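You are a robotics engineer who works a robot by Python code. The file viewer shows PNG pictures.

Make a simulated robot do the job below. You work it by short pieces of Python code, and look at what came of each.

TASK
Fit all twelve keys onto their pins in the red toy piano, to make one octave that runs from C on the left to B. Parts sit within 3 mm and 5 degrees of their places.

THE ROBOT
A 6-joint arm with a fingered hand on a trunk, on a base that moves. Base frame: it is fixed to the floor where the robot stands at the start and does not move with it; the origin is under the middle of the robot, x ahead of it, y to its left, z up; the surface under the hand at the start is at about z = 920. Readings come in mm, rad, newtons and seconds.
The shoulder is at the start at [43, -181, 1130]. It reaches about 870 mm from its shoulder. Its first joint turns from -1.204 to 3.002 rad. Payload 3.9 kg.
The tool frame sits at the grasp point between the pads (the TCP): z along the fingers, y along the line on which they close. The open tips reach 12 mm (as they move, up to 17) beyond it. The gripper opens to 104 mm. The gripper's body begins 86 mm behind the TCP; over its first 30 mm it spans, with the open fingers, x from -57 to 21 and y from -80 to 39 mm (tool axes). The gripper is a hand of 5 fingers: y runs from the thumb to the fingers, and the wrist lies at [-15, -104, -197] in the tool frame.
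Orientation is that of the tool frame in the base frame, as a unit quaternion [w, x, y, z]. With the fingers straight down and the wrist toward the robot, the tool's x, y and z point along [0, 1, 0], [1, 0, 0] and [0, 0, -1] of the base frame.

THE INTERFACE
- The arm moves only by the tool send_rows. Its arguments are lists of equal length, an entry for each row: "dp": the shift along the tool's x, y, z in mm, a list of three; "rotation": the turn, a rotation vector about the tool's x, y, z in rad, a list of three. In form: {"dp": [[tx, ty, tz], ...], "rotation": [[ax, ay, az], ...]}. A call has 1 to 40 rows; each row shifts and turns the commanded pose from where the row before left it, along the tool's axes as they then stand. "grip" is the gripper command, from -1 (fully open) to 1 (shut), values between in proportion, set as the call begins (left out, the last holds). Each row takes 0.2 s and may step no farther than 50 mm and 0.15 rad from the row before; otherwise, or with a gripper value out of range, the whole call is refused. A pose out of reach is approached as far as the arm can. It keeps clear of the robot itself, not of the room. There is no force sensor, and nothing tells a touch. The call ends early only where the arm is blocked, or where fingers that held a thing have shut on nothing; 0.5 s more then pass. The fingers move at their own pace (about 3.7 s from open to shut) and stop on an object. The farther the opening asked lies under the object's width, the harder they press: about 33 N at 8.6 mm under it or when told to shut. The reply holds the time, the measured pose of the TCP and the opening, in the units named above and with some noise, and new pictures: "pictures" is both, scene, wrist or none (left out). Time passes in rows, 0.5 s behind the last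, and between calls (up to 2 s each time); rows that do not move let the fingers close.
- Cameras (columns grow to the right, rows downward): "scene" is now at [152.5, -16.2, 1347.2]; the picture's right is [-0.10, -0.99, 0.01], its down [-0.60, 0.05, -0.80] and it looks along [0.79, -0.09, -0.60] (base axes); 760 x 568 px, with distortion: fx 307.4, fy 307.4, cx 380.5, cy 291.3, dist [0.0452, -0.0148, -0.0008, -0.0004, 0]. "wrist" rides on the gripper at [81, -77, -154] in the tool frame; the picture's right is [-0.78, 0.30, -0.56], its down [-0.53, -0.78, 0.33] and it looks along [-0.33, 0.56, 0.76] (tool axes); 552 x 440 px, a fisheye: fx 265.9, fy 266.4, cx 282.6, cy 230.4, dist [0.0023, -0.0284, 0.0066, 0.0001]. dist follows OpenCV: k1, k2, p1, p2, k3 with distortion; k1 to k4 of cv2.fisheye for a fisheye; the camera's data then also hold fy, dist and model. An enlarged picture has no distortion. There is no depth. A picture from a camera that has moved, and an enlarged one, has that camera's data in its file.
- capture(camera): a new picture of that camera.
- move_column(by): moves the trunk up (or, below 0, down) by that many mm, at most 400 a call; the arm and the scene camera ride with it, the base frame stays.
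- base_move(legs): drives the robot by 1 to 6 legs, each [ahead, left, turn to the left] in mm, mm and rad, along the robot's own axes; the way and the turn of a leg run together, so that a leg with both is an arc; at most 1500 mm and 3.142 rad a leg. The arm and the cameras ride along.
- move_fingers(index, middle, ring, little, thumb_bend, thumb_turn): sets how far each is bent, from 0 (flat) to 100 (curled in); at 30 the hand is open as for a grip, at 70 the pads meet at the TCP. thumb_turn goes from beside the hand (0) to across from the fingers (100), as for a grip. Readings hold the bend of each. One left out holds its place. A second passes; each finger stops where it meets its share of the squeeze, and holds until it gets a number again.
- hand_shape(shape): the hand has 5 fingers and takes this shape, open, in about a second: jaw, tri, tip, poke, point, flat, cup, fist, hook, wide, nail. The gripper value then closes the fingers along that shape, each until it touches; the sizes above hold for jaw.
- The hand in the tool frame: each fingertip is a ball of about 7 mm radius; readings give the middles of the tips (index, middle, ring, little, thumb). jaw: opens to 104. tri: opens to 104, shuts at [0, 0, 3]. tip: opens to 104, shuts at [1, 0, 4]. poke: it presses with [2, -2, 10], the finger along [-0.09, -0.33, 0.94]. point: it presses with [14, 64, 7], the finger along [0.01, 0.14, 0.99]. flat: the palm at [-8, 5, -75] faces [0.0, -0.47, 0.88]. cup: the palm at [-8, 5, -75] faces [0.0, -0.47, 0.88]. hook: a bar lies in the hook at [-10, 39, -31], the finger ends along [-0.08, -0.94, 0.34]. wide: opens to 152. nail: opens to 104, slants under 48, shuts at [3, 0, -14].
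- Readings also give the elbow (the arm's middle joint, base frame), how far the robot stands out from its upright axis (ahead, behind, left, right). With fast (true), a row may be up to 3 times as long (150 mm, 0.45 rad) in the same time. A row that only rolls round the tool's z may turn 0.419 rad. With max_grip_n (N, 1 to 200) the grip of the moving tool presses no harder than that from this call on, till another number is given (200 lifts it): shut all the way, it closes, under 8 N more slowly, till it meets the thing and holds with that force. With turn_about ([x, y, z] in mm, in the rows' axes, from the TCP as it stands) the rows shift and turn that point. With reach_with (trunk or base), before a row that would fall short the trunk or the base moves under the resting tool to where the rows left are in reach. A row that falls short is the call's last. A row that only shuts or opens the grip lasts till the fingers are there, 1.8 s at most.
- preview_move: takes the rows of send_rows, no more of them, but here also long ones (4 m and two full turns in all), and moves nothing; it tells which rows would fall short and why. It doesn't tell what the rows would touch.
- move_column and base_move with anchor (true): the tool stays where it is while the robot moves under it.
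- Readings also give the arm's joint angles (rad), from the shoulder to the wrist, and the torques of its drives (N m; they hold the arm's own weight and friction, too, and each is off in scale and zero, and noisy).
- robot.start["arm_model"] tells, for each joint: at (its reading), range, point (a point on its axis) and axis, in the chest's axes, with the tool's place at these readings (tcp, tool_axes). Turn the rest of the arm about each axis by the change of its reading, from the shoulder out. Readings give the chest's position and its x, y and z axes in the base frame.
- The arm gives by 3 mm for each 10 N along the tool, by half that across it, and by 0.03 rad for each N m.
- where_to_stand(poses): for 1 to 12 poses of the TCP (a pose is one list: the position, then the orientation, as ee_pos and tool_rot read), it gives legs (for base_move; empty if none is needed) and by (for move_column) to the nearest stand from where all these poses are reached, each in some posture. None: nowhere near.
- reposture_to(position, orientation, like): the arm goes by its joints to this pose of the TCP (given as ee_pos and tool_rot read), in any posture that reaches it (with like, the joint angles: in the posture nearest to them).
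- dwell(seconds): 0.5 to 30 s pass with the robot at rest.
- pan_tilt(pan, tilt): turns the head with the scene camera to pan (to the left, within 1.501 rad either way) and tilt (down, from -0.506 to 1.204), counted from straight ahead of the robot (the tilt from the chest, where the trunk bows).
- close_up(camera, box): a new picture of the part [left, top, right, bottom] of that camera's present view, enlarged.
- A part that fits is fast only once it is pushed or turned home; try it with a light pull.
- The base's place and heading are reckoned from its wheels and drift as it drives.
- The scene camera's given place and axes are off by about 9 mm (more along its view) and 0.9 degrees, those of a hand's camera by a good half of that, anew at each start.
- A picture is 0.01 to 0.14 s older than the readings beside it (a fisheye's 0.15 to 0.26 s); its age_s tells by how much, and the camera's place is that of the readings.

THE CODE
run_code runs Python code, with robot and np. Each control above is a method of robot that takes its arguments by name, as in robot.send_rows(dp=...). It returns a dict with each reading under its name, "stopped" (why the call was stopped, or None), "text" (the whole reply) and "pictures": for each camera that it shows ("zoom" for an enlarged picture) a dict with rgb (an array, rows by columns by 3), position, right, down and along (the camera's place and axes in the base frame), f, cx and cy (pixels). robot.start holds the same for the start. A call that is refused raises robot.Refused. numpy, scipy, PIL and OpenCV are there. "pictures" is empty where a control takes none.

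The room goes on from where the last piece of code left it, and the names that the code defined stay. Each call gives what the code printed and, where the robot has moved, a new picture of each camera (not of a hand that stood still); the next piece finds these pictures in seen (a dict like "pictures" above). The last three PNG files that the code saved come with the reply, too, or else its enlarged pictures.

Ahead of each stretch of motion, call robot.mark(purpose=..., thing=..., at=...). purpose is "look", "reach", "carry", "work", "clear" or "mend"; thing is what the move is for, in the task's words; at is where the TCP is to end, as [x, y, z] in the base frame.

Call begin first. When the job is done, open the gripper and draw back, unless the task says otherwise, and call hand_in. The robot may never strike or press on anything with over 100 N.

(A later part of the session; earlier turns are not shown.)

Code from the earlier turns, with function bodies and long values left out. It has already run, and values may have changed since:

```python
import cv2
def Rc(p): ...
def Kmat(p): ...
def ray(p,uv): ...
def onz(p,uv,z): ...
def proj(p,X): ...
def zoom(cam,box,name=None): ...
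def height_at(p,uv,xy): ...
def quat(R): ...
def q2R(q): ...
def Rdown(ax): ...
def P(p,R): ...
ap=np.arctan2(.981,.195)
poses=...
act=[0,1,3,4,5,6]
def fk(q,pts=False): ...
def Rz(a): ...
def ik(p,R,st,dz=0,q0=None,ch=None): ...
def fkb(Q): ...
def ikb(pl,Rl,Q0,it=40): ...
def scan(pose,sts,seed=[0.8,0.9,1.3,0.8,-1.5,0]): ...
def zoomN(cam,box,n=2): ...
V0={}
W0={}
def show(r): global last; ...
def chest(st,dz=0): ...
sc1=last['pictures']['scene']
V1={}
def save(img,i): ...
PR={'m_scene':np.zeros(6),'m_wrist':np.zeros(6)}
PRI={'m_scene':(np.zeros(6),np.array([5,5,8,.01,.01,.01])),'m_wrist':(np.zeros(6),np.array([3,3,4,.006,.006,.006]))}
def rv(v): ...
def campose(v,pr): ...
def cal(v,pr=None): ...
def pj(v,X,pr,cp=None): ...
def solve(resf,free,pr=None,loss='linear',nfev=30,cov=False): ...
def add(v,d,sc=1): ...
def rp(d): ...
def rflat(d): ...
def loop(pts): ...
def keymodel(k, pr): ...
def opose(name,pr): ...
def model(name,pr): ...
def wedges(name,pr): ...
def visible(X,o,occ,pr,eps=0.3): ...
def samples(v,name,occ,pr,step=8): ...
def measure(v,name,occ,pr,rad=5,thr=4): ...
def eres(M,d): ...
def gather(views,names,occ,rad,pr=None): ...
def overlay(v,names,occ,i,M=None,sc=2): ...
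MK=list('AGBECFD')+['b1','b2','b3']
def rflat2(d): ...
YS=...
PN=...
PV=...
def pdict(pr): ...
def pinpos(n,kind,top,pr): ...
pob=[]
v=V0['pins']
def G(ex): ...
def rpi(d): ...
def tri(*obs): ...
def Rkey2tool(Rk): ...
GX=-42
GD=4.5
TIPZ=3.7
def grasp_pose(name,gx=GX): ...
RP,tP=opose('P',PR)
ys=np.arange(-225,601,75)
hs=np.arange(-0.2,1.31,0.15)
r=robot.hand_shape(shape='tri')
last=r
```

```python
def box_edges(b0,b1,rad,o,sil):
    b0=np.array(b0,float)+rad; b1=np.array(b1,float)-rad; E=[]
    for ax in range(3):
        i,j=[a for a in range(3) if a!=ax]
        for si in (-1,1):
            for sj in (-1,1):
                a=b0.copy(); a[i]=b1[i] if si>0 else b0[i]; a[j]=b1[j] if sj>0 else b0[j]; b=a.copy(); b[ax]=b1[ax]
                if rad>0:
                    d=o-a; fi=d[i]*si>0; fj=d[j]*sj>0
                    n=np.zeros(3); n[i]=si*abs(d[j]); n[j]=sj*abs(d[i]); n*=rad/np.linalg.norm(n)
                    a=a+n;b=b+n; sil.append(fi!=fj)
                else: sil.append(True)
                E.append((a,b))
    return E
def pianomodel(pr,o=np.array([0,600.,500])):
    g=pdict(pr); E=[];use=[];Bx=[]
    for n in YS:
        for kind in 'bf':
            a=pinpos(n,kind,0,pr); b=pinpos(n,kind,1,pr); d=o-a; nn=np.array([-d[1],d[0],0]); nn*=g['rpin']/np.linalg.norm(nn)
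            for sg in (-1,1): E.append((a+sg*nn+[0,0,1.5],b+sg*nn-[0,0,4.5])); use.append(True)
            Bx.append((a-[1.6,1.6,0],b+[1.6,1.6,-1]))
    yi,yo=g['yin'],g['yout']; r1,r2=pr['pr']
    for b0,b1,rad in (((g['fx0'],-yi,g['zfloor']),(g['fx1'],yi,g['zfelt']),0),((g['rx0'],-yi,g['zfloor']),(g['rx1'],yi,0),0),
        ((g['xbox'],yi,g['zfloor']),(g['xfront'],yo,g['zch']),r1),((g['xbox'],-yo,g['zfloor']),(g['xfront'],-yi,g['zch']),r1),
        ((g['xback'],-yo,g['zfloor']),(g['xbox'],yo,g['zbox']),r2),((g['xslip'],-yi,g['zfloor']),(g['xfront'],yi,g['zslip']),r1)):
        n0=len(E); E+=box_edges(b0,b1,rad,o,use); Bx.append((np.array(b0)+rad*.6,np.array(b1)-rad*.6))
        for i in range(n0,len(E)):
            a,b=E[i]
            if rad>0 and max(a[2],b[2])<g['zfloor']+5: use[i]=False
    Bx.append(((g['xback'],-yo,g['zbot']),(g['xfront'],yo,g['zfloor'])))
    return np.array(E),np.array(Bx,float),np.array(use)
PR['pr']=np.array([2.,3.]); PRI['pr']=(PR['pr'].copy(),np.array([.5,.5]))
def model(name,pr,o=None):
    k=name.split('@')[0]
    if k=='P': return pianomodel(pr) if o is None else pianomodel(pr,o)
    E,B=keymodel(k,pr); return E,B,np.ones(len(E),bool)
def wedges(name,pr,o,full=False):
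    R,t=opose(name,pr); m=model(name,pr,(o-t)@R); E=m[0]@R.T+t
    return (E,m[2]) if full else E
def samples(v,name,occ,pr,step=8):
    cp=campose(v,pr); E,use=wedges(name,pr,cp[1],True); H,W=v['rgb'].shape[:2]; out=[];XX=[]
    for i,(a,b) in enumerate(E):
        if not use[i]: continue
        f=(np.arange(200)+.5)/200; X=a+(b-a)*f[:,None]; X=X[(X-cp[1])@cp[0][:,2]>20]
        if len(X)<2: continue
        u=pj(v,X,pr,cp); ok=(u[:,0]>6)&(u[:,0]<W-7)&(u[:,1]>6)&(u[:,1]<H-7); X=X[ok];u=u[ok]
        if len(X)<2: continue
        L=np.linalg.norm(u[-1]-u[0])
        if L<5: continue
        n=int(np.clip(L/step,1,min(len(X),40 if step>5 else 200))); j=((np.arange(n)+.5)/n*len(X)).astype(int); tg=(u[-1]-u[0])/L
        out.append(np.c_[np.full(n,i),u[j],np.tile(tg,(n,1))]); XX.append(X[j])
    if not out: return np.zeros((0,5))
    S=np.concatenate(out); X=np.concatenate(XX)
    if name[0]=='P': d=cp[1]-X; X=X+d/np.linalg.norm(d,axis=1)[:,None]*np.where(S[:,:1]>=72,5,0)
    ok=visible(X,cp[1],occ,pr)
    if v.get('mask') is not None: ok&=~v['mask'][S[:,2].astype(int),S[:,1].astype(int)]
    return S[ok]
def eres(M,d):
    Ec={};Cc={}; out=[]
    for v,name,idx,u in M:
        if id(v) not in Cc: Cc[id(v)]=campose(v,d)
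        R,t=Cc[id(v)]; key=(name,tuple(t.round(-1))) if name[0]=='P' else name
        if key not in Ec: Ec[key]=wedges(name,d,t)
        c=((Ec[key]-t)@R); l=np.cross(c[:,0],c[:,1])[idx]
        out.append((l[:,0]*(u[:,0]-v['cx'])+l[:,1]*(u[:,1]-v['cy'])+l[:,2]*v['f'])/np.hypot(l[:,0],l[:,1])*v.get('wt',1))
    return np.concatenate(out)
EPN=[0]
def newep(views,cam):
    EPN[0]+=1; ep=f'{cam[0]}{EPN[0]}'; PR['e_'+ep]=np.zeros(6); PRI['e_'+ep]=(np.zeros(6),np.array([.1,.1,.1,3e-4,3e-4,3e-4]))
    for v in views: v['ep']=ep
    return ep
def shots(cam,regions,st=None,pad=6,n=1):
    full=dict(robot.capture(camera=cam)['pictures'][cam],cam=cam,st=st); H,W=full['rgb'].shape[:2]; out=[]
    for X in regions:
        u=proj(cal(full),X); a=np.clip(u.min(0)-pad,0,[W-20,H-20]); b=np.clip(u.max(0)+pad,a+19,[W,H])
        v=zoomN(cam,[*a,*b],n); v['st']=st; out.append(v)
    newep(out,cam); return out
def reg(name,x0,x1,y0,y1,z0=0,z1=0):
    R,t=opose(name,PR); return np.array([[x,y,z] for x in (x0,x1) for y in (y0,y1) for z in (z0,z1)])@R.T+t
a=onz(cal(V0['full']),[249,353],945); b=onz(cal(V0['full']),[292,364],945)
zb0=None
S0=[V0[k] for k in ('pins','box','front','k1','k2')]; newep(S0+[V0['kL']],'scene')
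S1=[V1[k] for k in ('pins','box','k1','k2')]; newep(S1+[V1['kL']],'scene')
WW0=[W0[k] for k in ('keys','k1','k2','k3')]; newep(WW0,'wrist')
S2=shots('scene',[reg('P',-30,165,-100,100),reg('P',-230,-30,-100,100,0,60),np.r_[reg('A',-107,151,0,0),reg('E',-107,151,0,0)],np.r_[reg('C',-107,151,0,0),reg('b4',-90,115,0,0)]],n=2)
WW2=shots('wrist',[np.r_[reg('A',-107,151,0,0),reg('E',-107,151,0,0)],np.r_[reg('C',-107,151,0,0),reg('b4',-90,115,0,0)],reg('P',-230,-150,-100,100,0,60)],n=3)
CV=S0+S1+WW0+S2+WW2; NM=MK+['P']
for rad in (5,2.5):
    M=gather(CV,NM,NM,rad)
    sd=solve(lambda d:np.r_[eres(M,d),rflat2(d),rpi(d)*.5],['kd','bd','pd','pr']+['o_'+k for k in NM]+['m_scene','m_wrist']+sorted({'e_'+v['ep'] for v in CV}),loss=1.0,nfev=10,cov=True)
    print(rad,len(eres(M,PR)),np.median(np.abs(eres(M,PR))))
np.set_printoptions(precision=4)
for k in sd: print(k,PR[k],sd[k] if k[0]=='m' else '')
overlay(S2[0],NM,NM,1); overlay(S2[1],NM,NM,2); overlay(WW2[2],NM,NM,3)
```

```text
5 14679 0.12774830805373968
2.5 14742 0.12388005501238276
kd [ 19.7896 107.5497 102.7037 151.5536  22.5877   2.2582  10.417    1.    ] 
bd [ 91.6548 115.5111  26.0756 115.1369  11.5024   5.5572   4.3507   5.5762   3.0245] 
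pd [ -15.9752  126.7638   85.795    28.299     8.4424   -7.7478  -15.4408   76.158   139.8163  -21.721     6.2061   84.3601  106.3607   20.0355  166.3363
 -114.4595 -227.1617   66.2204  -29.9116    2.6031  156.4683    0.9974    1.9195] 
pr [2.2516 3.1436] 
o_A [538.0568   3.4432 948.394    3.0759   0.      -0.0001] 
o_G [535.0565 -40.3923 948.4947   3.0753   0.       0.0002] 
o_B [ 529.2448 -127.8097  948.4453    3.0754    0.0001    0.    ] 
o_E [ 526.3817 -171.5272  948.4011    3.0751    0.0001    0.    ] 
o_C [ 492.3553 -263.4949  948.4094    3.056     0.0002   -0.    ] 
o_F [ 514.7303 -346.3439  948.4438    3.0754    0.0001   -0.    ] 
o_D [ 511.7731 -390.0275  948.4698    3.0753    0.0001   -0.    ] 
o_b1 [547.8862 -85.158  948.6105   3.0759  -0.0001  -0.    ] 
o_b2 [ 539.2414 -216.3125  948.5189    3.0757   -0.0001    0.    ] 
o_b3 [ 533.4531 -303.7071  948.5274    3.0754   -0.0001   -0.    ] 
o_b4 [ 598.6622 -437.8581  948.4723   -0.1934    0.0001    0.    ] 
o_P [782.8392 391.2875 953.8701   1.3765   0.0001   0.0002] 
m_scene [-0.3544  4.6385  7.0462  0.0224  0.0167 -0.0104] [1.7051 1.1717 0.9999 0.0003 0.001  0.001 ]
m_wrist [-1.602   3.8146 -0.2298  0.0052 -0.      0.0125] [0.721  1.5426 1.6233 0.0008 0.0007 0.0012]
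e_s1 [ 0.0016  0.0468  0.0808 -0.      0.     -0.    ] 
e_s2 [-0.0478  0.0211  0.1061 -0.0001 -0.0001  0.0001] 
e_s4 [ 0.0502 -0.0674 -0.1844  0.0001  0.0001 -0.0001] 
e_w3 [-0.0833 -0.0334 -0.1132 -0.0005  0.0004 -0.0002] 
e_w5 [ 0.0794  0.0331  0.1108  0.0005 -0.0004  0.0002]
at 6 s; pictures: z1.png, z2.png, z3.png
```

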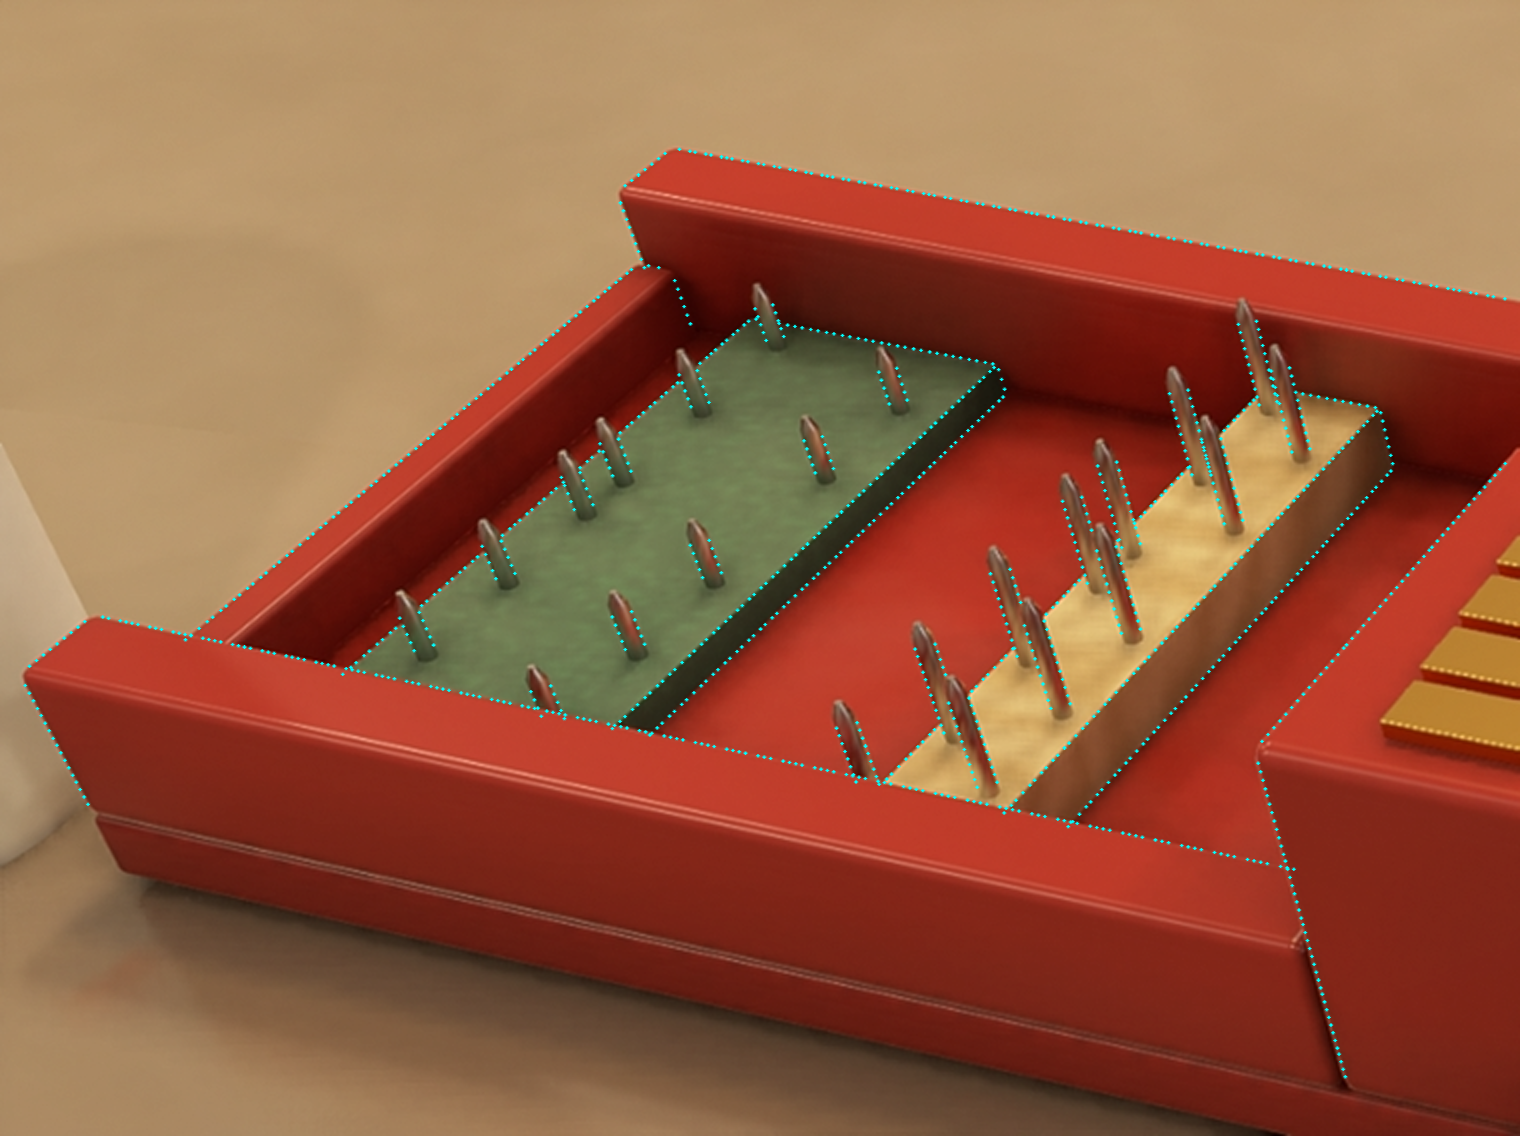

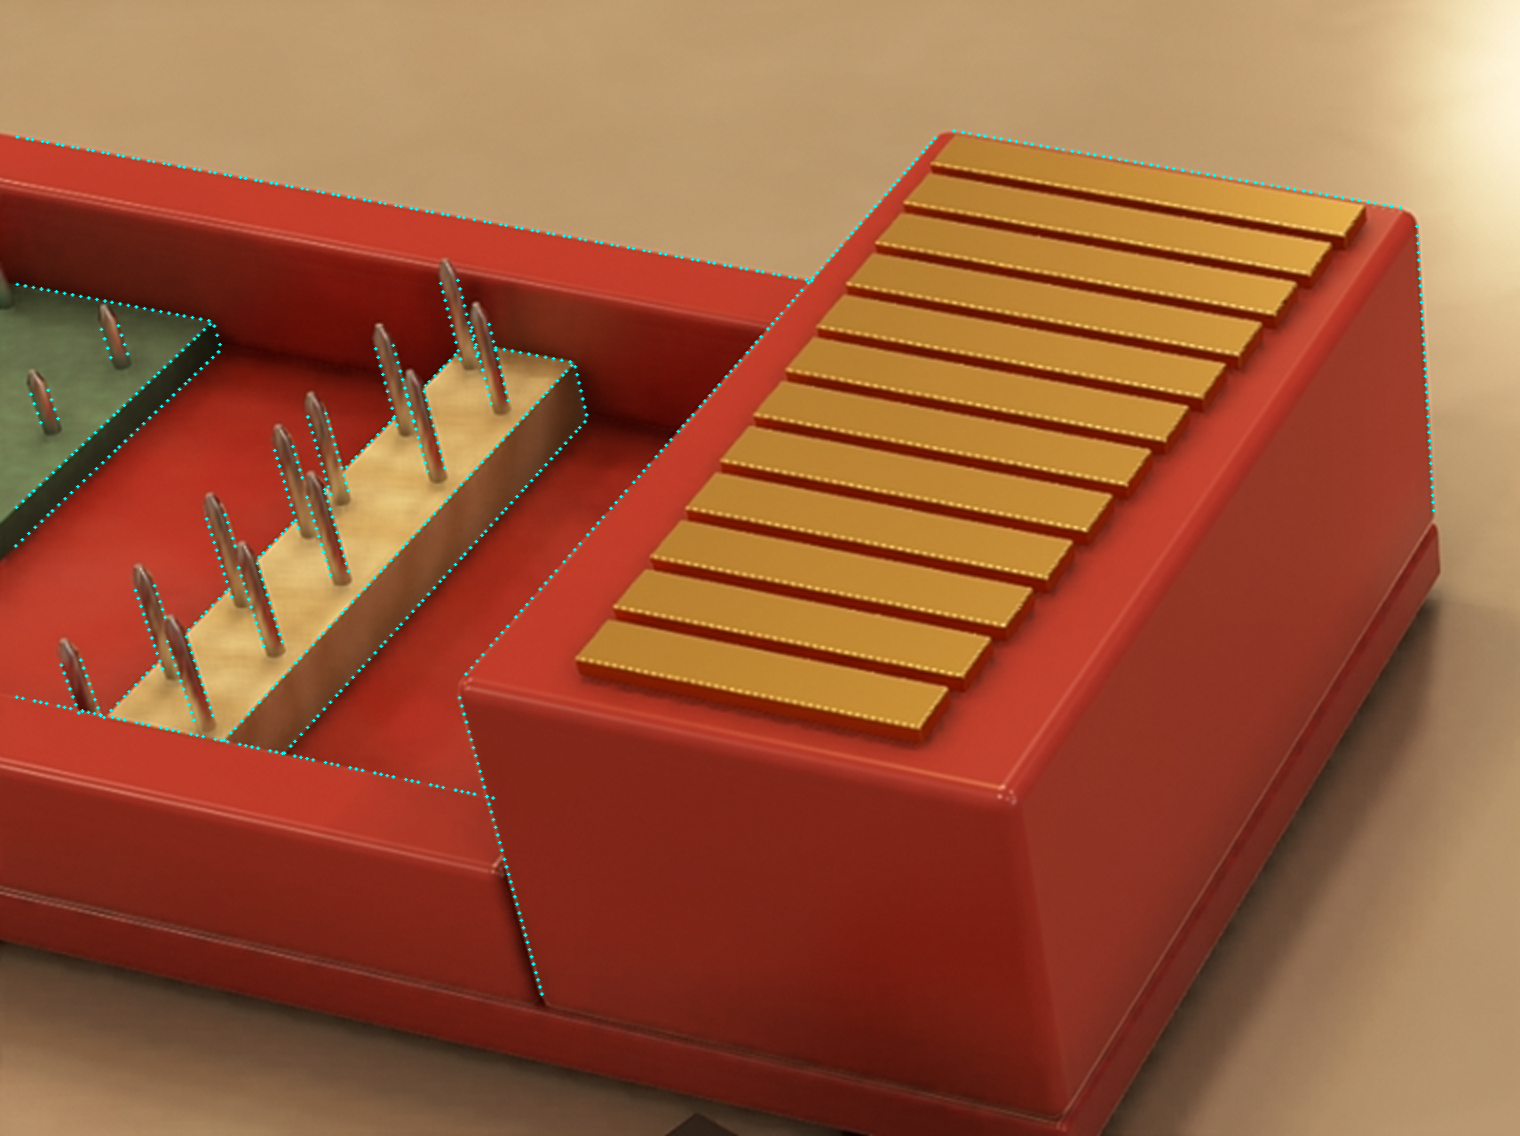

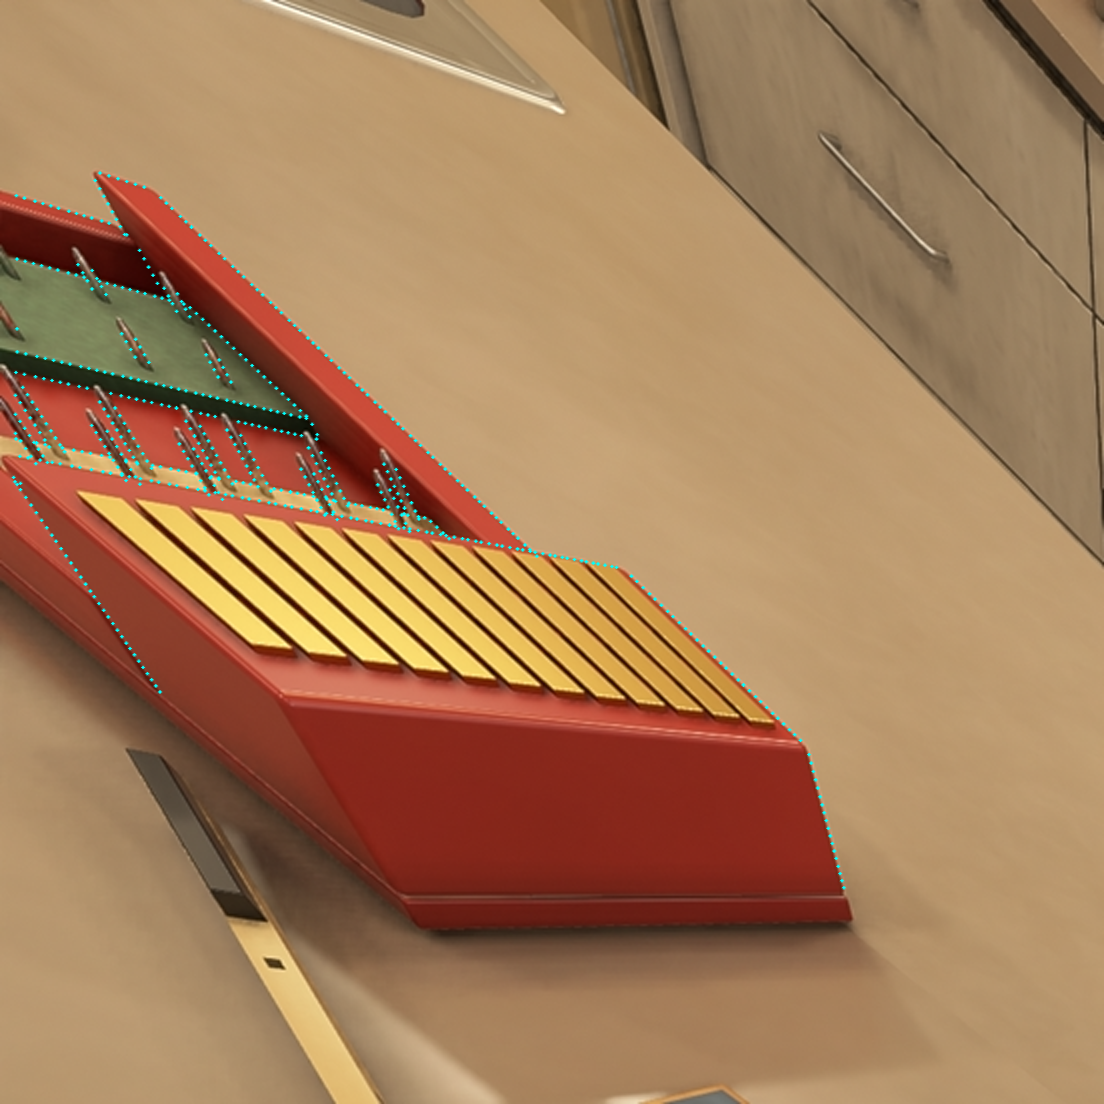

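```python
def setchest(r):
    global CHL,CRL
    x,y,h=r['robot x, y, heading']; CHL=Rz(-h)@(np.array(r['chest position'])-[x,y,0]); CRL=Rz(-h)@np.array(r['chest axes']).T
setchest(last)
def chest(st,dz=0): return Rz(st[2])@CHL+[st[0],st[1],dz],Rz(st[2])@CRL
SEED=[0.9,0.5,1.2,0.4,-1.6,0]
def quality(ps,sts,seed=SEED):
    out=[];Qs=[]
    for p in ps:
        Q,e,el,m=scan(p,sts,seed); pp,R,pts_,ax=fkb(Q)
        J=np.concatenate([np.cross(ax,pp[:,None]-pts_),200*ax],2); sv=np.linalg.svd(J,compute_uv=False)[:,-1]
        out.append(np.where(e<1,np.minimum(m,sv/200),-1)); Qs.append(np.c_[Q,sv,el[:,2]])
    return np.min(out,0),np.array(Qs)
def up(pr_,dz): return P(pr_[0]+[0,0,dz],pr_[1])
def place_nom(k,z):
    RP,tP=opose('P',PR); return tP+RP@[GX,YS[k],z],Rkey2tool(RP@rv([0,.055,0]))
def sx(y): return 15+0.066*y
ys=np.arange(-150,651,50); hs=np.arange(0.1,0.91,0.1)
sts=[(sx(y),y,h,0) for y in ys for h in hs]
print(hs)
tabs={}
for k in 'CFB': tabs['p'+k]=quality([up(place_nom(k,28),0),up(place_nom(k,28),100)],sts)[0].reshape(len(ys),-1)
for k in 'DCA': tabs[k]=quality([up(grasp_pose(k),0),up(grasp_pose(k),50)],sts)[0].reshape(len(ys),-1)
print(list(tabs))
for i,y in enumerate(ys): print('%4d'%y,' | '.join(' '.join('%2d'%(100*v) if v>0 else ' .' for v in t[i]) for t in tabs.values()))
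```

```text
[0.1 0.2 0.3 0.4 0.5 0.6 0.7 0.8 0.9]
['pC', 'pF', 'pB', 'D', 'C', 'A']
-150  .  .  .  .  .  .  .  .  . |  .  .  .  .  .  .  .  .  . |  .  .  .  .  .  .  .  .  . |  1 10 27 20  .  .  .  .  . |  .  3 15 30 17  .  .  .  . |  .  6 16 21 19 20 24 34 29
-100  .  .  .  .  .  .  .  .  . |  .  .  .  .  .  .  .  .  . |  .  .  .  .  .  .  .  .  . |  2 12 27 15  .  .  .  .  . |  .  8 26 23  .  .  .  .  . |  4 14 15 14 15 19 30 30 15
 -50  .  .  .  .  .  .  .  .  . |  .  .  .  .  .  .  .  .  . |  .  .  .  .  .  .  .  .  . |  1 11 23 10  .  .  .  .  . |  2 15 29 14  .  .  .  .  . | 13 11  9 10 15 25 31 18  .
   0  .  .  .  .  .  .  .  .  . |  .  .  .  .  .  .  .  .  . |  .  .  .  .  .  .  .  .  . |  0  8 20 10  .  .  .  .  . |  4 20 24  .  .  .  .  .  . |  7  5  6 11 20 32 21  .  .
  50  .  .  .  .  .  .  .  .  . |  .  .  .  .  .  .  .  .  . |  .  .  .  .  .  .  .  . 22 |  0  3 14 11  .  .  .  .  . |  6 22 19  .  .  .  .  .  . |  2  3  7 15 31 24  .  .  .
 100  .  .  .  .  .  .  .  .  . |  .  .  .  .  .  .  .  .  4 |  .  .  .  .  .  . 23 32 31 |  .  .  .  4  4  .  .  .  . |  5 21 17  .  .  .  .  .  . |  0  3 10 24 27 10  .  .  .
 150  .  .  .  .  .  .  .  .  . |  .  .  .  .  .  .  . 22 30 |  .  .  .  . 11 20 31 29 21 |  .  .  .  .  .  .  .  .  . |  2 16 15  .  .  .  .  .  . |  .  5 16 31 19  .  .  .  .
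 200  .  .  .  .  .  .  .  . 14 |  .  .  .  .  . 17 28 35 33 |  .  .  .  6 16 26 28 21 13 |  .  .  .  .  .  .  .  .  . |  .  7 14  .  .  .  .  .  . |  0  8 22 25  5  .  .  .  .
 250  .  .  .  .  .  .  . 19 27 |  .  .  .  . 24 32 39 33 26 |  .  .  2 12 22 28 21 13  5 |  .  .  .  .  .  .  .  .  . |  .  .  1  6  .  .  .  .  . |  1 11 27 19  .  .  .  .  .
 300  .  .  .  .  .  . 22 29 32 |  .  .  8 27 35 41 34 27 21 |  .  .  8 19 29 21 14  6  0 |  .  .  .  .  .  .  .  .  . |  .  .  .  .  .  .  .  .  . |  2 12 26 14  .  .  .  .  .
 350  .  .  .  .  . 22 30 33 30 |  . 13 28 36 42 35 28 22 19 |  .  6 16 27 23 15  8  1  0 |  .  .  .  .  .  .  .  .  . |  .  .  .  .  .  .  .  .  . |  1 11 23 10  .  .  .  .  .
 400  .  .  .  . 20 29 33 32 25 | 11 25 36 42 38 31 25 22 14 |  4 14 25 24 17 10  4  3  . |  .  .  .  .  .  .  .  .  . |  .  .  .  .  .  .  .  .  . |  0  7 20 10  .  .  .  .  .
 450  .  .  . 15 26 32 33 28 16 | 23 33 41 41 34 29 25 19  . | 13 24 27 20 13  7  6  .  . |  .  .  .  .  .  .  .  .  . |  .  .  .  .  .  .  .  .  . |  .  2 12 11  .  .  .  .  .
 500  .  .  . 21 29 32 30 21  . | 30 38 43 39 33 29 24  .  . | 23 30 23 16 11 10  0  .  . |  .  .  .  .  .  .  .  .  . |  .  .  .  .  .  .  .  .  . |  .  .  .  .  4  .  .  .  .
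 550  .  .  1 22 29 30 25 12  . | 33 40 44 38 34 29 10  .  . | 34 27 21 16 15 11  .  .  . |  .  .  .  .  .  .  .  .  . |  .  .  .  .  .  .  .  .  . |  .  .  .  .  .  .  .  .  .
 600  .  .  0 21 27 27 20  .  . | 33 40 42 40 33 20  .  .  . | 32 26 21 20 18  .  .  .  . |  .  .  .  .  .  .  .  .  . |  .  .  .  .  .  .  .  .  . |  .  .  .  .  .  .  .  .  .
 650  .  .  . 17 23 23 14  .  . | 32 38 39 35 27  6  .  .  . | 32 27 25 25  .  .  .  .  . |  .  .  .  .  .  .  .  .  . |  .  .  .  .  .  .  .  .  . |  .  .  .  .  .  .  .  .  .
at 6 s; pictures: none, as the robot has not moved
```

```python
sts=[(x,y,h,0) for x in (-60,-30,0,15) for y in (0,50,100) for h in (.2,.27,.35)]
ql,Qs=quality([up(grasp_pose('C'),0),up(grasp_pose('C'),70)],sts)
for a,b,c in zip(sts,ql,Qs[1]): print(a,round(b,2),c.round(2))
```

```text
(-60, 0, 0.2, 0) 0.06 [   0.85    0.57    1.22    1.14   -1.95   -1.18   61.85 1118.47]
(-60, 0, 0.27, 0) 0.11 [   0.75    0.7     1.31    1.27   -1.9    -1.12   61.59 1116.5 ]
(-60, 0, 0.35, 0) 0.21 [   0.62    0.88    1.39    1.43   -1.8    -1.07   56.87 1125.73]
(-60, 50, 0.2, 0) 0.05 [   0.91    0.64    1.08    1.14   -1.96   -1.31   50.13 1139.51]
(-60, 50, 0.27, 0) 0.09 [   0.8     0.77    1.17    1.28   -1.92   -1.25   51.7  1135.56]
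(-60, 50, 0.35, 0) 0.19 [   0.64    0.94    1.25    1.46   -1.82   -1.19   49.   1143.33]
(-60, 100, 0.2, 0) 0.04 [   1.03    0.68    0.83    1.06   -1.96   -1.49   32.49 1171.94]
(-60, 100, 0.27, 0) 0.06 [   0.9     0.81    0.96    1.21   -1.95   -1.42   37.78 1160.53]
(-60, 100, 0.35, 0) 0.13 [   0.73    0.97    1.06    1.41   -1.88   -1.35   39.01 1161.03]
(-30, 0, 0.2, 0) 0.08 [   0.72    0.65    1.43    1.27   -1.93   -1.07   68.91 1100.81]
(-30, 0, 0.27, 0) 0.17 [   0.61    0.8     1.49    1.41   -1.84   -1.02   63.77 1108.97]
(-30, 0, 0.35, 0) 0.26 [   0.45    1.01    1.56    1.59   -1.68   -0.99   52.43 1135.74]
(-30, 50, 0.2, 0) 0.07 [   0.75    0.73    1.3     1.3    -1.94   -1.18   60.14 1119.24]
(-30, 50, 0.27, 0) 0.16 [   0.63    0.88    1.37    1.45   -1.85   -1.14   56.36 1127.51]
(-30, 50, 0.35, 0) 0.23 [   0.44    1.09    1.43    1.66   -1.68   -1.12   46.05 1155.83]
(-30, 100, 0.2, 0) 0.04 [   0.82    0.78    1.13    1.28   -1.96   -1.33   48.82 1140.62]
(-30, 100, 0.27, 0) 0.12 [   0.69    0.92    1.2     1.44   -1.89   -1.28   47.76 1145.14]
(-30, 100, 0.35, 0) 0.2 [   0.49    1.12    1.27    1.66   -1.74   -1.26   40.67 1168.49]
(0, 0, 0.2, 0) 0.13 [   0.59    0.74    1.59    1.4    -1.87   -0.98   68.86 1094.39]
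(0, 0, 0.27, 0) 0.27 [   0.47    0.92    1.65    1.55   -1.74   -0.95   58.69 1115.81]
(0, 0, 0.35, 0) 0.2 [   0.25    1.19    1.7     1.76   -1.49   -0.96   40.08 1170.69]
(0, 50, 0.2, 0) 0.14 [   0.6     0.83    1.48    1.46   -1.87   -1.09   62.02 1113.92]
(0, 50, 0.27, 0) 0.26 [   0.46    1.02    1.53    1.62   -1.73   -1.07   52.3  1137.89]
(0, 50, 0.35, 0) 0.16 [   0.2     1.3     1.57    1.88   -1.47   -1.11   32.51 1201.15]
(0, 100, 0.2, 0) 0.11 [   0.65    0.89    1.33    1.46   -1.9    -1.22   54.56 1131.91]
(0, 100, 0.27, 0) 0.23 [   0.49    1.07    1.38    1.64   -1.77   -1.21   46.95 1153.62]
(0, 100, 0.35, 0) 0.15 [   0.19    1.34    1.42    1.93   -1.52   -1.26   29.02 1213.83]
(15, 0, 0.2, 0) 0.18 [   0.53    0.8     1.67    1.46   -1.83   -0.94   66.44 1095.6 ]
(15, 0, 0.27, 0) 0.27 [   0.39    1.      1.72    1.61   -1.66   -0.92   53.8  1125.9 ]
(15, 0, 0.35, 0) 0.15 [   0.13    1.32    1.76    1.87   -1.35   -0.97   30.11 1204.82]
(15, 50, 0.2, 0) 0.19 [   0.53    0.89    1.56    1.53   -1.82   -1.06   60.12 1116.87]
(15, 50, 0.27, 0) 0.24 [   0.36    1.1     1.6     1.7    -1.64   -1.05   47.24 1151.66]
(15, 50, 0.35, 0) 0.09 [   0.01    1.48    1.63    2.06   -1.29   -1.17   18.95 1251.24]
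(15, 100, 0.2, 0) 0.16 [   0.56    0.95    1.41    1.55   -1.85   -1.19   54.07 1134.48]
(15, 100, 0.27, 0) 0.21 [   0.38    1.15    1.46    1.75   -1.68   -1.19   42.72 1167.88]
(15, 100, 0.35, 0) 0.07 [  -0.04    1.54    1.47    2.17   -1.33   -1.34   14.07 1269.74]
at 6 s; pictures: none, as the robot has not moved
```

```python
def leg_to(st):
    x,y,h=last['robot x, y, heading']; d=(Rz(-h)@[st[0]-x,st[1]-y,0]); a=st[2]-h
    if abs(a)>1e-4: d=Rz(-a/2)@d*(a/2)/np.sin(a/2)
    return [float(d[0]),float(d[1]),float(a)]
st=(0,50,.26)
tgt=up(grasp_pose('C'),75); Q,e,el,m=scan(tgt,[st+(0,)],SEED)
q0=np.array(last['joint angles'])[act]; cp,cR=chest(st)
pp,R,ps,ax=fkb(q0+(Q[0]-q0)*np.linspace(0,1,9)[:,None]); path=pp@cR.T+cp; print(path.round())
assert path[:,2].min()>1000
r=robot.base_move(legs=[leg_to(st)]); show(r)
like=np.zeros(7); like[act]=Q[0]
r=robot.reposture_to(position=tgt[:3],orientation=tgt[3:],like=like.tolist()); show(r); print(tgt)
```

```text
[[ 441. -424. 1378.]
 [ 464. -416. 1336.]
 [ 484. -406. 1293.]
 [ 501. -392. 1248.]
 [ 515. -374. 1202.]
 [ 526. -352. 1156.]
 [ 533. -327. 1111.]
 [ 535. -299. 1066.]
 [ 534. -267. 1023.]]
{'stopped': None, 'time': 7.7, 'ee_pos': [445.0, -428.7, 1374.4], 'tool_rot': [0.001, 0.609, 0.793, 0.001], 'grip_width': 102.1, 'joint angles': [0.742, 1.838, 0.0, 1.597, 1.836, -1.642, 0.023], 'robot x, y, heading': [2.6, 49.1, 0.262], 'chest position': [-24.3, 35.8, 1280.6], 'elbow': [108.3, -441.4, 1367.3]}
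{'stopped': None, 'time': 10.9, 'ee_pos': [533.6, -266.2, 1022.8], 'tool_rot': [-0.002, 0.042, 0.999, -0.001], 'grip_width': 102.1, 'joint angles': [0.478, 1.005, 0.0, 1.553, 1.609, -1.751, -1.042], 'robot x, y, heading': [2.6, 49.0, 0.262], 'chest position': [-22.7, 37.7, 1281.9], 'elbow': [235.7, -368.2, 1138.7]}
[534.2017444947695, -267.08563592424315, 1022.6185284808361, 0.00010901156797943565, 0.04278576915635479, 0.9990842637441566, 3.6019208716985076e-06]
at 11 s; pictures: scene, wrist
```

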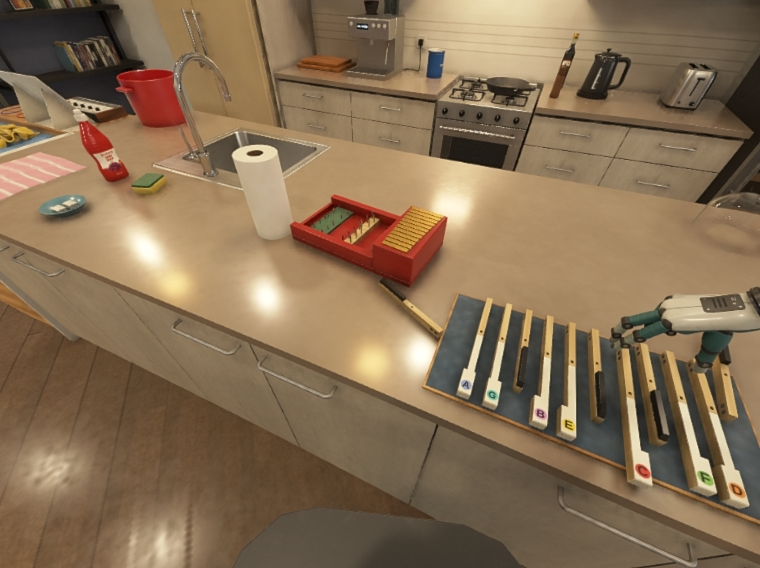

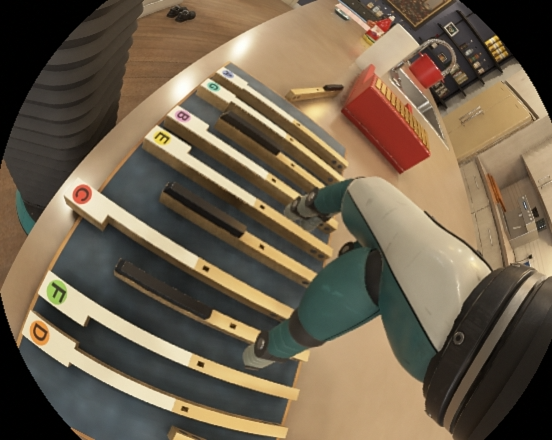

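```python
def tool(r=None):
    r=last if r is None else r; return np.array(r['ee_pos']),q2R(r['tool_rot'])
def handballs(r):
    ft=np.array(r['fingertips']); p,R=tool(r); B=[]
    def chain(pts,rs):
        for a,b,ra,rb in zip(pts,pts[1:],rs,rs[1:]):
            for f in np.linspace(0,1,9): B.append(np.r_[np.array(a)*(1-f)+np.array(b)*f,ra*(1-f)+rb*f])
    for i in (0,1): chain([ft[i],(ft[i][0]+2,ft[i][1]*.55+26,-38),(ft[i][0],22,-78)],[9,13,17])
    chain([ft[4],(0,ft[4][1]*.6-17,-35),(0,-32,-90)],[9.5,14,24])
    chain([(-15,10,-85),(-15,-35,-125),(-15,-104,-197)],[35,42,55])
    chain([(-15,-104,-197),R.T@(np.array(r['elbow'])-p)],[60,60])
    B=np.array(B); B[:,:3]=B[:,:3]@R.T+p; return B
def setmask(v,r=None):
    B=handballs(last if r is None else r); R,t=campose(v,PR); H,W=v['rgb'].shape[:2]
    uu,vv=np.meshgrid(np.arange(0,W,4),np.arange(0,H,4)); d=np.stack([(uu-v['cx'])/v['f'],(vv-v['cy'])/v['f'],np.ones(uu.shape)],-1); d/=np.linalg.norm(d,axis=-1)[...,None]
    c=(B[:,:3]-t)@R; al=d@c.T; m=((np.sum(c*c,1)-al**2<B[:,3]**2)&(al>0)).any(-1)
    v['mask']=cv2.resize(m.astype(np.uint8),(W,H),interpolation=cv2.INTER_NEAREST)>0
def newstand(name,prev=None):
    PR['st_'+name]=np.zeros(3) if prev is None else PR['st_'+prev].copy(); PRI['st_'+name]=(PR['st_'+name].copy(),np.array([10,10,.02])); return name
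ST=newstand('1')
S3=shots('scene',[reg('P',-30,165,-100,100),reg('P',-230,-30,-100,100,0,60),np.r_[reg('A',-107,151,0,0),reg('E',-107,151,0,0)],np.r_[reg('C',-107,151,0,0),reg('D',-90,151,0,0)]],ST,n=2)
WW3=shots('wrist',[reg('C',-100,30,-60,60),reg('C',20,155,-60,60),reg('F',-100,60,-30,50),np.r_[reg('A',-107,151,0,0),reg('E',-107,151,0,0)],reg('P',-230,-150,-100,100,0,60)],ST,n=2)
for v in S3+WW3: setmask(v)
for rad in (10,6,3):
    M=gather(S3+WW3,NM,NM,rad); solve(lambda d:eres(M,d),['st_1'],loss=2.0); print(PR['st_1'],np.median(np.abs(eres(M,PR))))
overlay(S3[0],NM,NM,1); overlay(WW3[0],NM,NM,2); overlay(WW3[1],NM,NM,3)
```

```text
[-0.853   0.9183 -0.0053] 1.5372740107750973
[-0.8347  1.7332 -0.0072] 1.3157477539231441
[-0.7469  2.0099 -0.0077] 1.0844110624673169
at 11 s; pictures: z1.png, z2.png, z3.png
```

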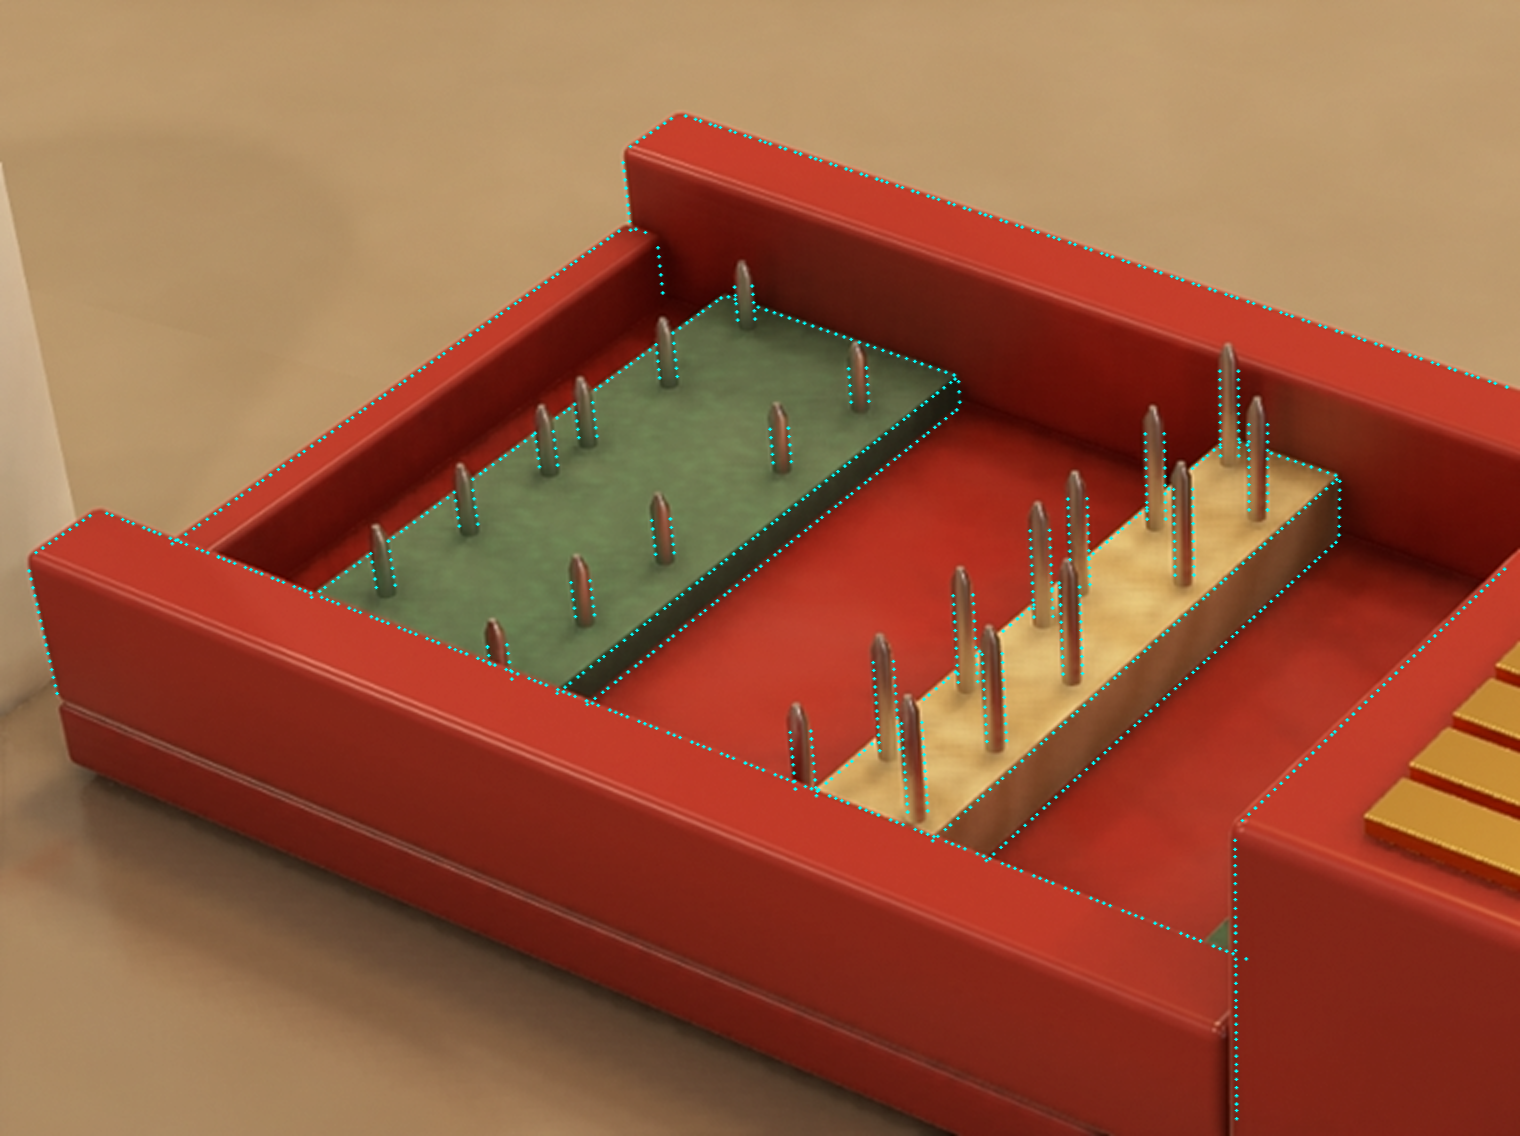

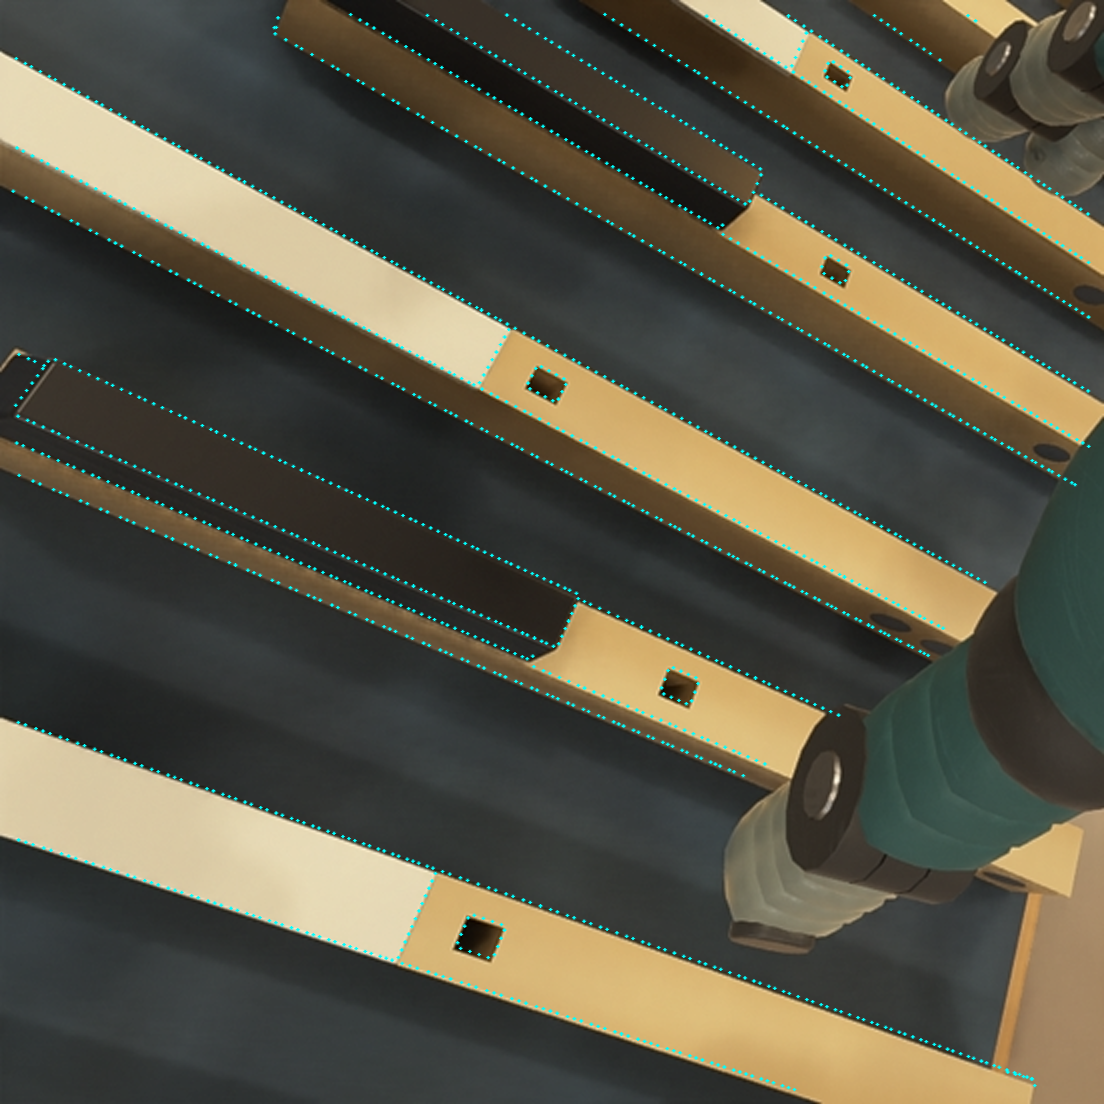

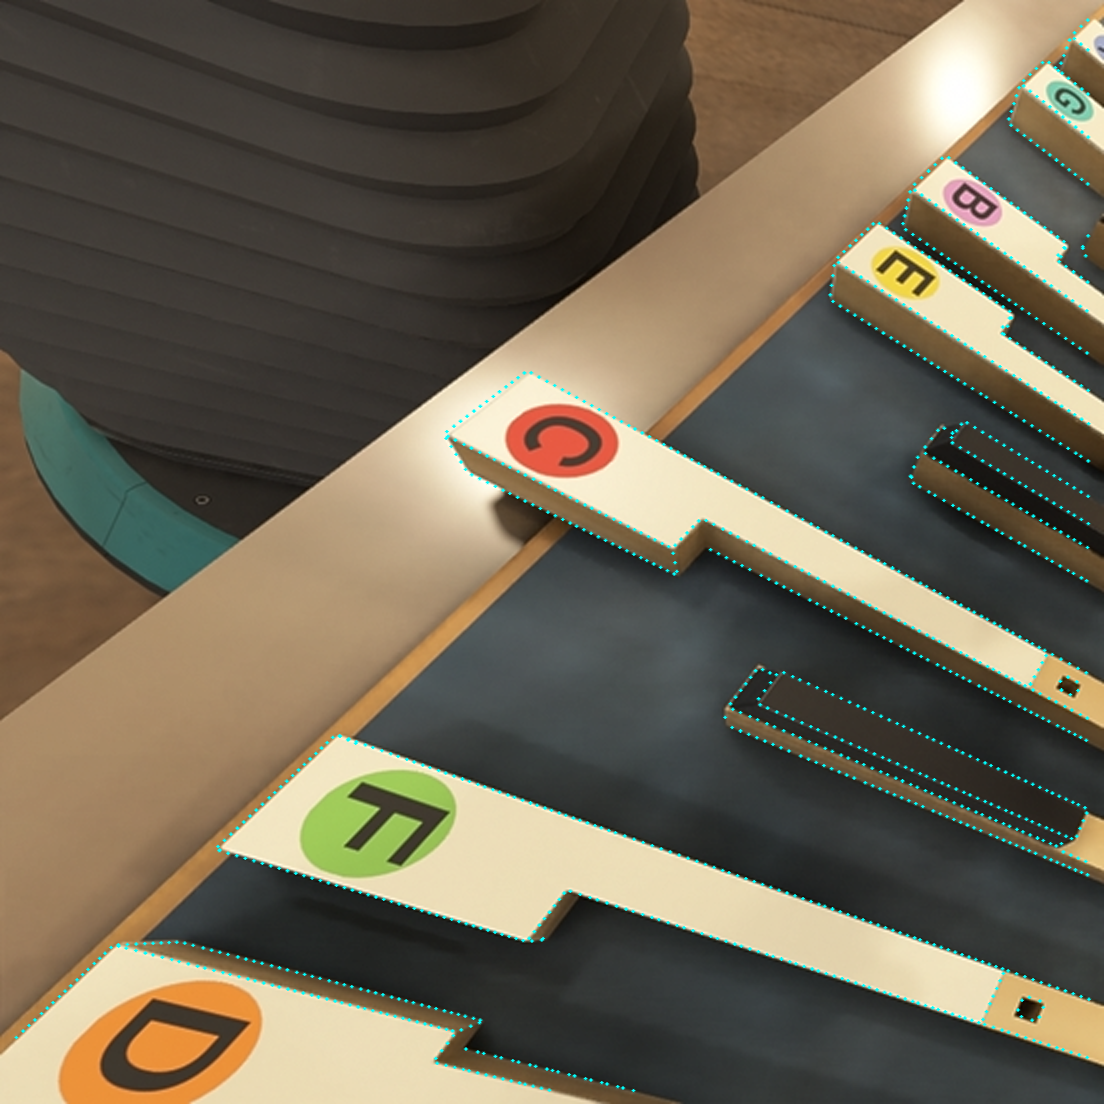

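```python
CV=S0+S1+WW0+S2+WW2+S3+WW3
def eps(vs): return sorted({'e_'+v['ep'] for v in vs})
for rad in (5,2.5):
    M=gather(CV,NM,NM,rad)
    sd=solve(lambda d:np.r_[eres(M,d),rflat2(d),rpi(d)*.5],['kd','bd','pd','pr','st_1']+['o_'+k for k in NM]+['m_scene','m_wrist']+eps(CV),loss=1.0,nfev=10,cov=True)
    print(rad,len(eres(M,PR)),np.median(np.abs(eres(M,PR))))
for k in sd: print(k,PR[k],sd[k] if k[0]=='m' else '')
def toW(p,R=None,st=None):
    d=PR['st_'+(st or ST)]; pw=np.asarray(p)@Rz(d[2]).T+[d[0],d[1],0]
    return pw if R is None else (pw,Rz(d[2])@R)
def toB(p,R=None,st=None):
    d=PR['st_'+(st or ST)]; pb=(np.asarray(p)-[d[0],d[1],0])@Rz(d[2])
    return pb if R is None else (pb,Rz(-d[2])@R)
def tipsW(r=None):
    r=last if r is None else r; p,R=toW(*tool(r)); return np.array(r['fingertips'])[[0,1,4]]@R.T+p
def drawtips(v,i,sc=1):
    im=cv2.resize(v['rgb'],None,fx=sc,fy=sc,interpolation=cv2.INTER_CUBIC); R,t=campose(v,PR)
    for X in tipsW():
        d=(X-t)/np.linalg.norm(X-t); a=np.cross(d,[0,0,1]); a/=np.linalg.norm(a); b=np.cross(d,a); th=np.linspace(0,6.283,40)
        for u in pj(v,X+7*(np.outer(np.cos(th),a)+np.outer(np.sin(th),b)),PR): cv2.circle(im,tuple((((u+.5)*sc-.5)*16).round().astype(int).tolist()),16,(255,0,255),-1,cv2.LINE_AA,4)
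    save(im,i)
T=tipsW(); cube=np.array([[x,y,z] for x in (-1,1) for y in (-1,1) for z in (-1,1)])
a,b=shots('wrist',[T[0]+cube*18,T[2]+cube*15],ST); c,=shots('scene',[np.r_[T[0]+cube*12,T[2]+cube*12]],ST)
drawtips(a,1);drawtips(b,2);drawtips(c,3,2)
```

```text
5 20949 0.12874464246699424
2.5 20871 0.12463082568846588
kd [ 19.8233 107.724  102.7639 151.6577  22.5992   2.2703  10.3581   1.    ] 
bd [ 91.7945 115.6296  26.084  115.2633  11.4353   5.5583   4.4505   5.6595   3.0477] 
pd [ -15.9533  126.7298   85.7921   28.2634    8.3994   -7.7647  -15.4492   76.0895  139.7229  -21.7728    6.1308   84.361   106.4724   20.0452  166.359
 -114.2133 -227.2541   66.2215  -29.9331    2.6085  156.3706    0.998     1.9275] 
pr [2.4546 3.4256] 
st_1 [-0.5027 -0.9712 -0.0049] 
o_A [539.2402   4.0247 947.9225   3.0773   0.0001  -0.0001] 
o_G [536.3484 -39.8276 947.9734   3.0768   0.0001   0.0002] 
o_B [ 530.6862 -127.3594  947.9236    3.0768    0.0002    0.    ] 
o_E [ 527.8692 -171.1263  947.9096    3.0765    0.0002    0.    ] 
o_C [ 493.9644 -263.2587  947.9057    3.0574    0.0003   -0.    ] 
o_F [ 516.5289 -346.2137  947.9288    3.0766    0.0001   -0.    ] 
o_D [ 513.6542 -389.9667  947.9537    3.0765    0.0002   -0.    ] 
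o_b1 [549.3487 -84.6441 948.0606   3.0775  -0.      -0.0001] 
o_b2 [ 540.8743 -215.9646  948.0232    3.0773   -0.0001   -0.0001] 
o_b3 [ 535.2484 -303.483   948.0274    3.0769   -0.0002   -0.0001] 
o_b4 [ 600.765  -437.7663  948.0038   -0.1921    0.0001    0.    ] 
o_P [783.2672 392.3093 953.5908   1.3784   0.0002   0.0001] 
m_scene [-0.5127  4.291   7.7867  0.0226  0.0161 -0.0117] [0.3956 0.6067 0.5422 0.0003 0.0009 0.0008]
m_wrist [-0.5334  2.5573  0.8584  0.0062 -0.0009  0.0112] [0.37   0.3685 0.5687 0.0007 0.0005 0.0009]
e_s1 [0.0324 0.131  0.0369 0.0003 0.     0.0001] 
e_s2 [-0.0182 -0.0467  0.1491 -0.0002 -0.0002  0.0001] 
e_s4 [ 0.0067 -0.0636 -0.1109 -0.0001  0.0001 -0.    ] 
e_s6 [ 0.018  -0.0204 -0.0731  0.0001  0.     -0.0002] 
e_w3 [-0.1093 -0.0525 -0.1251 -0.0007  0.0006 -0.0003] 
e_w5 [ 0.0885  0.032   0.1212  0.0002 -0.0003  0.0002] 
e_w7 [-0.0181  0.0203  0.0021  0.0004  0.0005  0.0002]
at 11 s; pictures: z1.png, z2.png, z3.png
```

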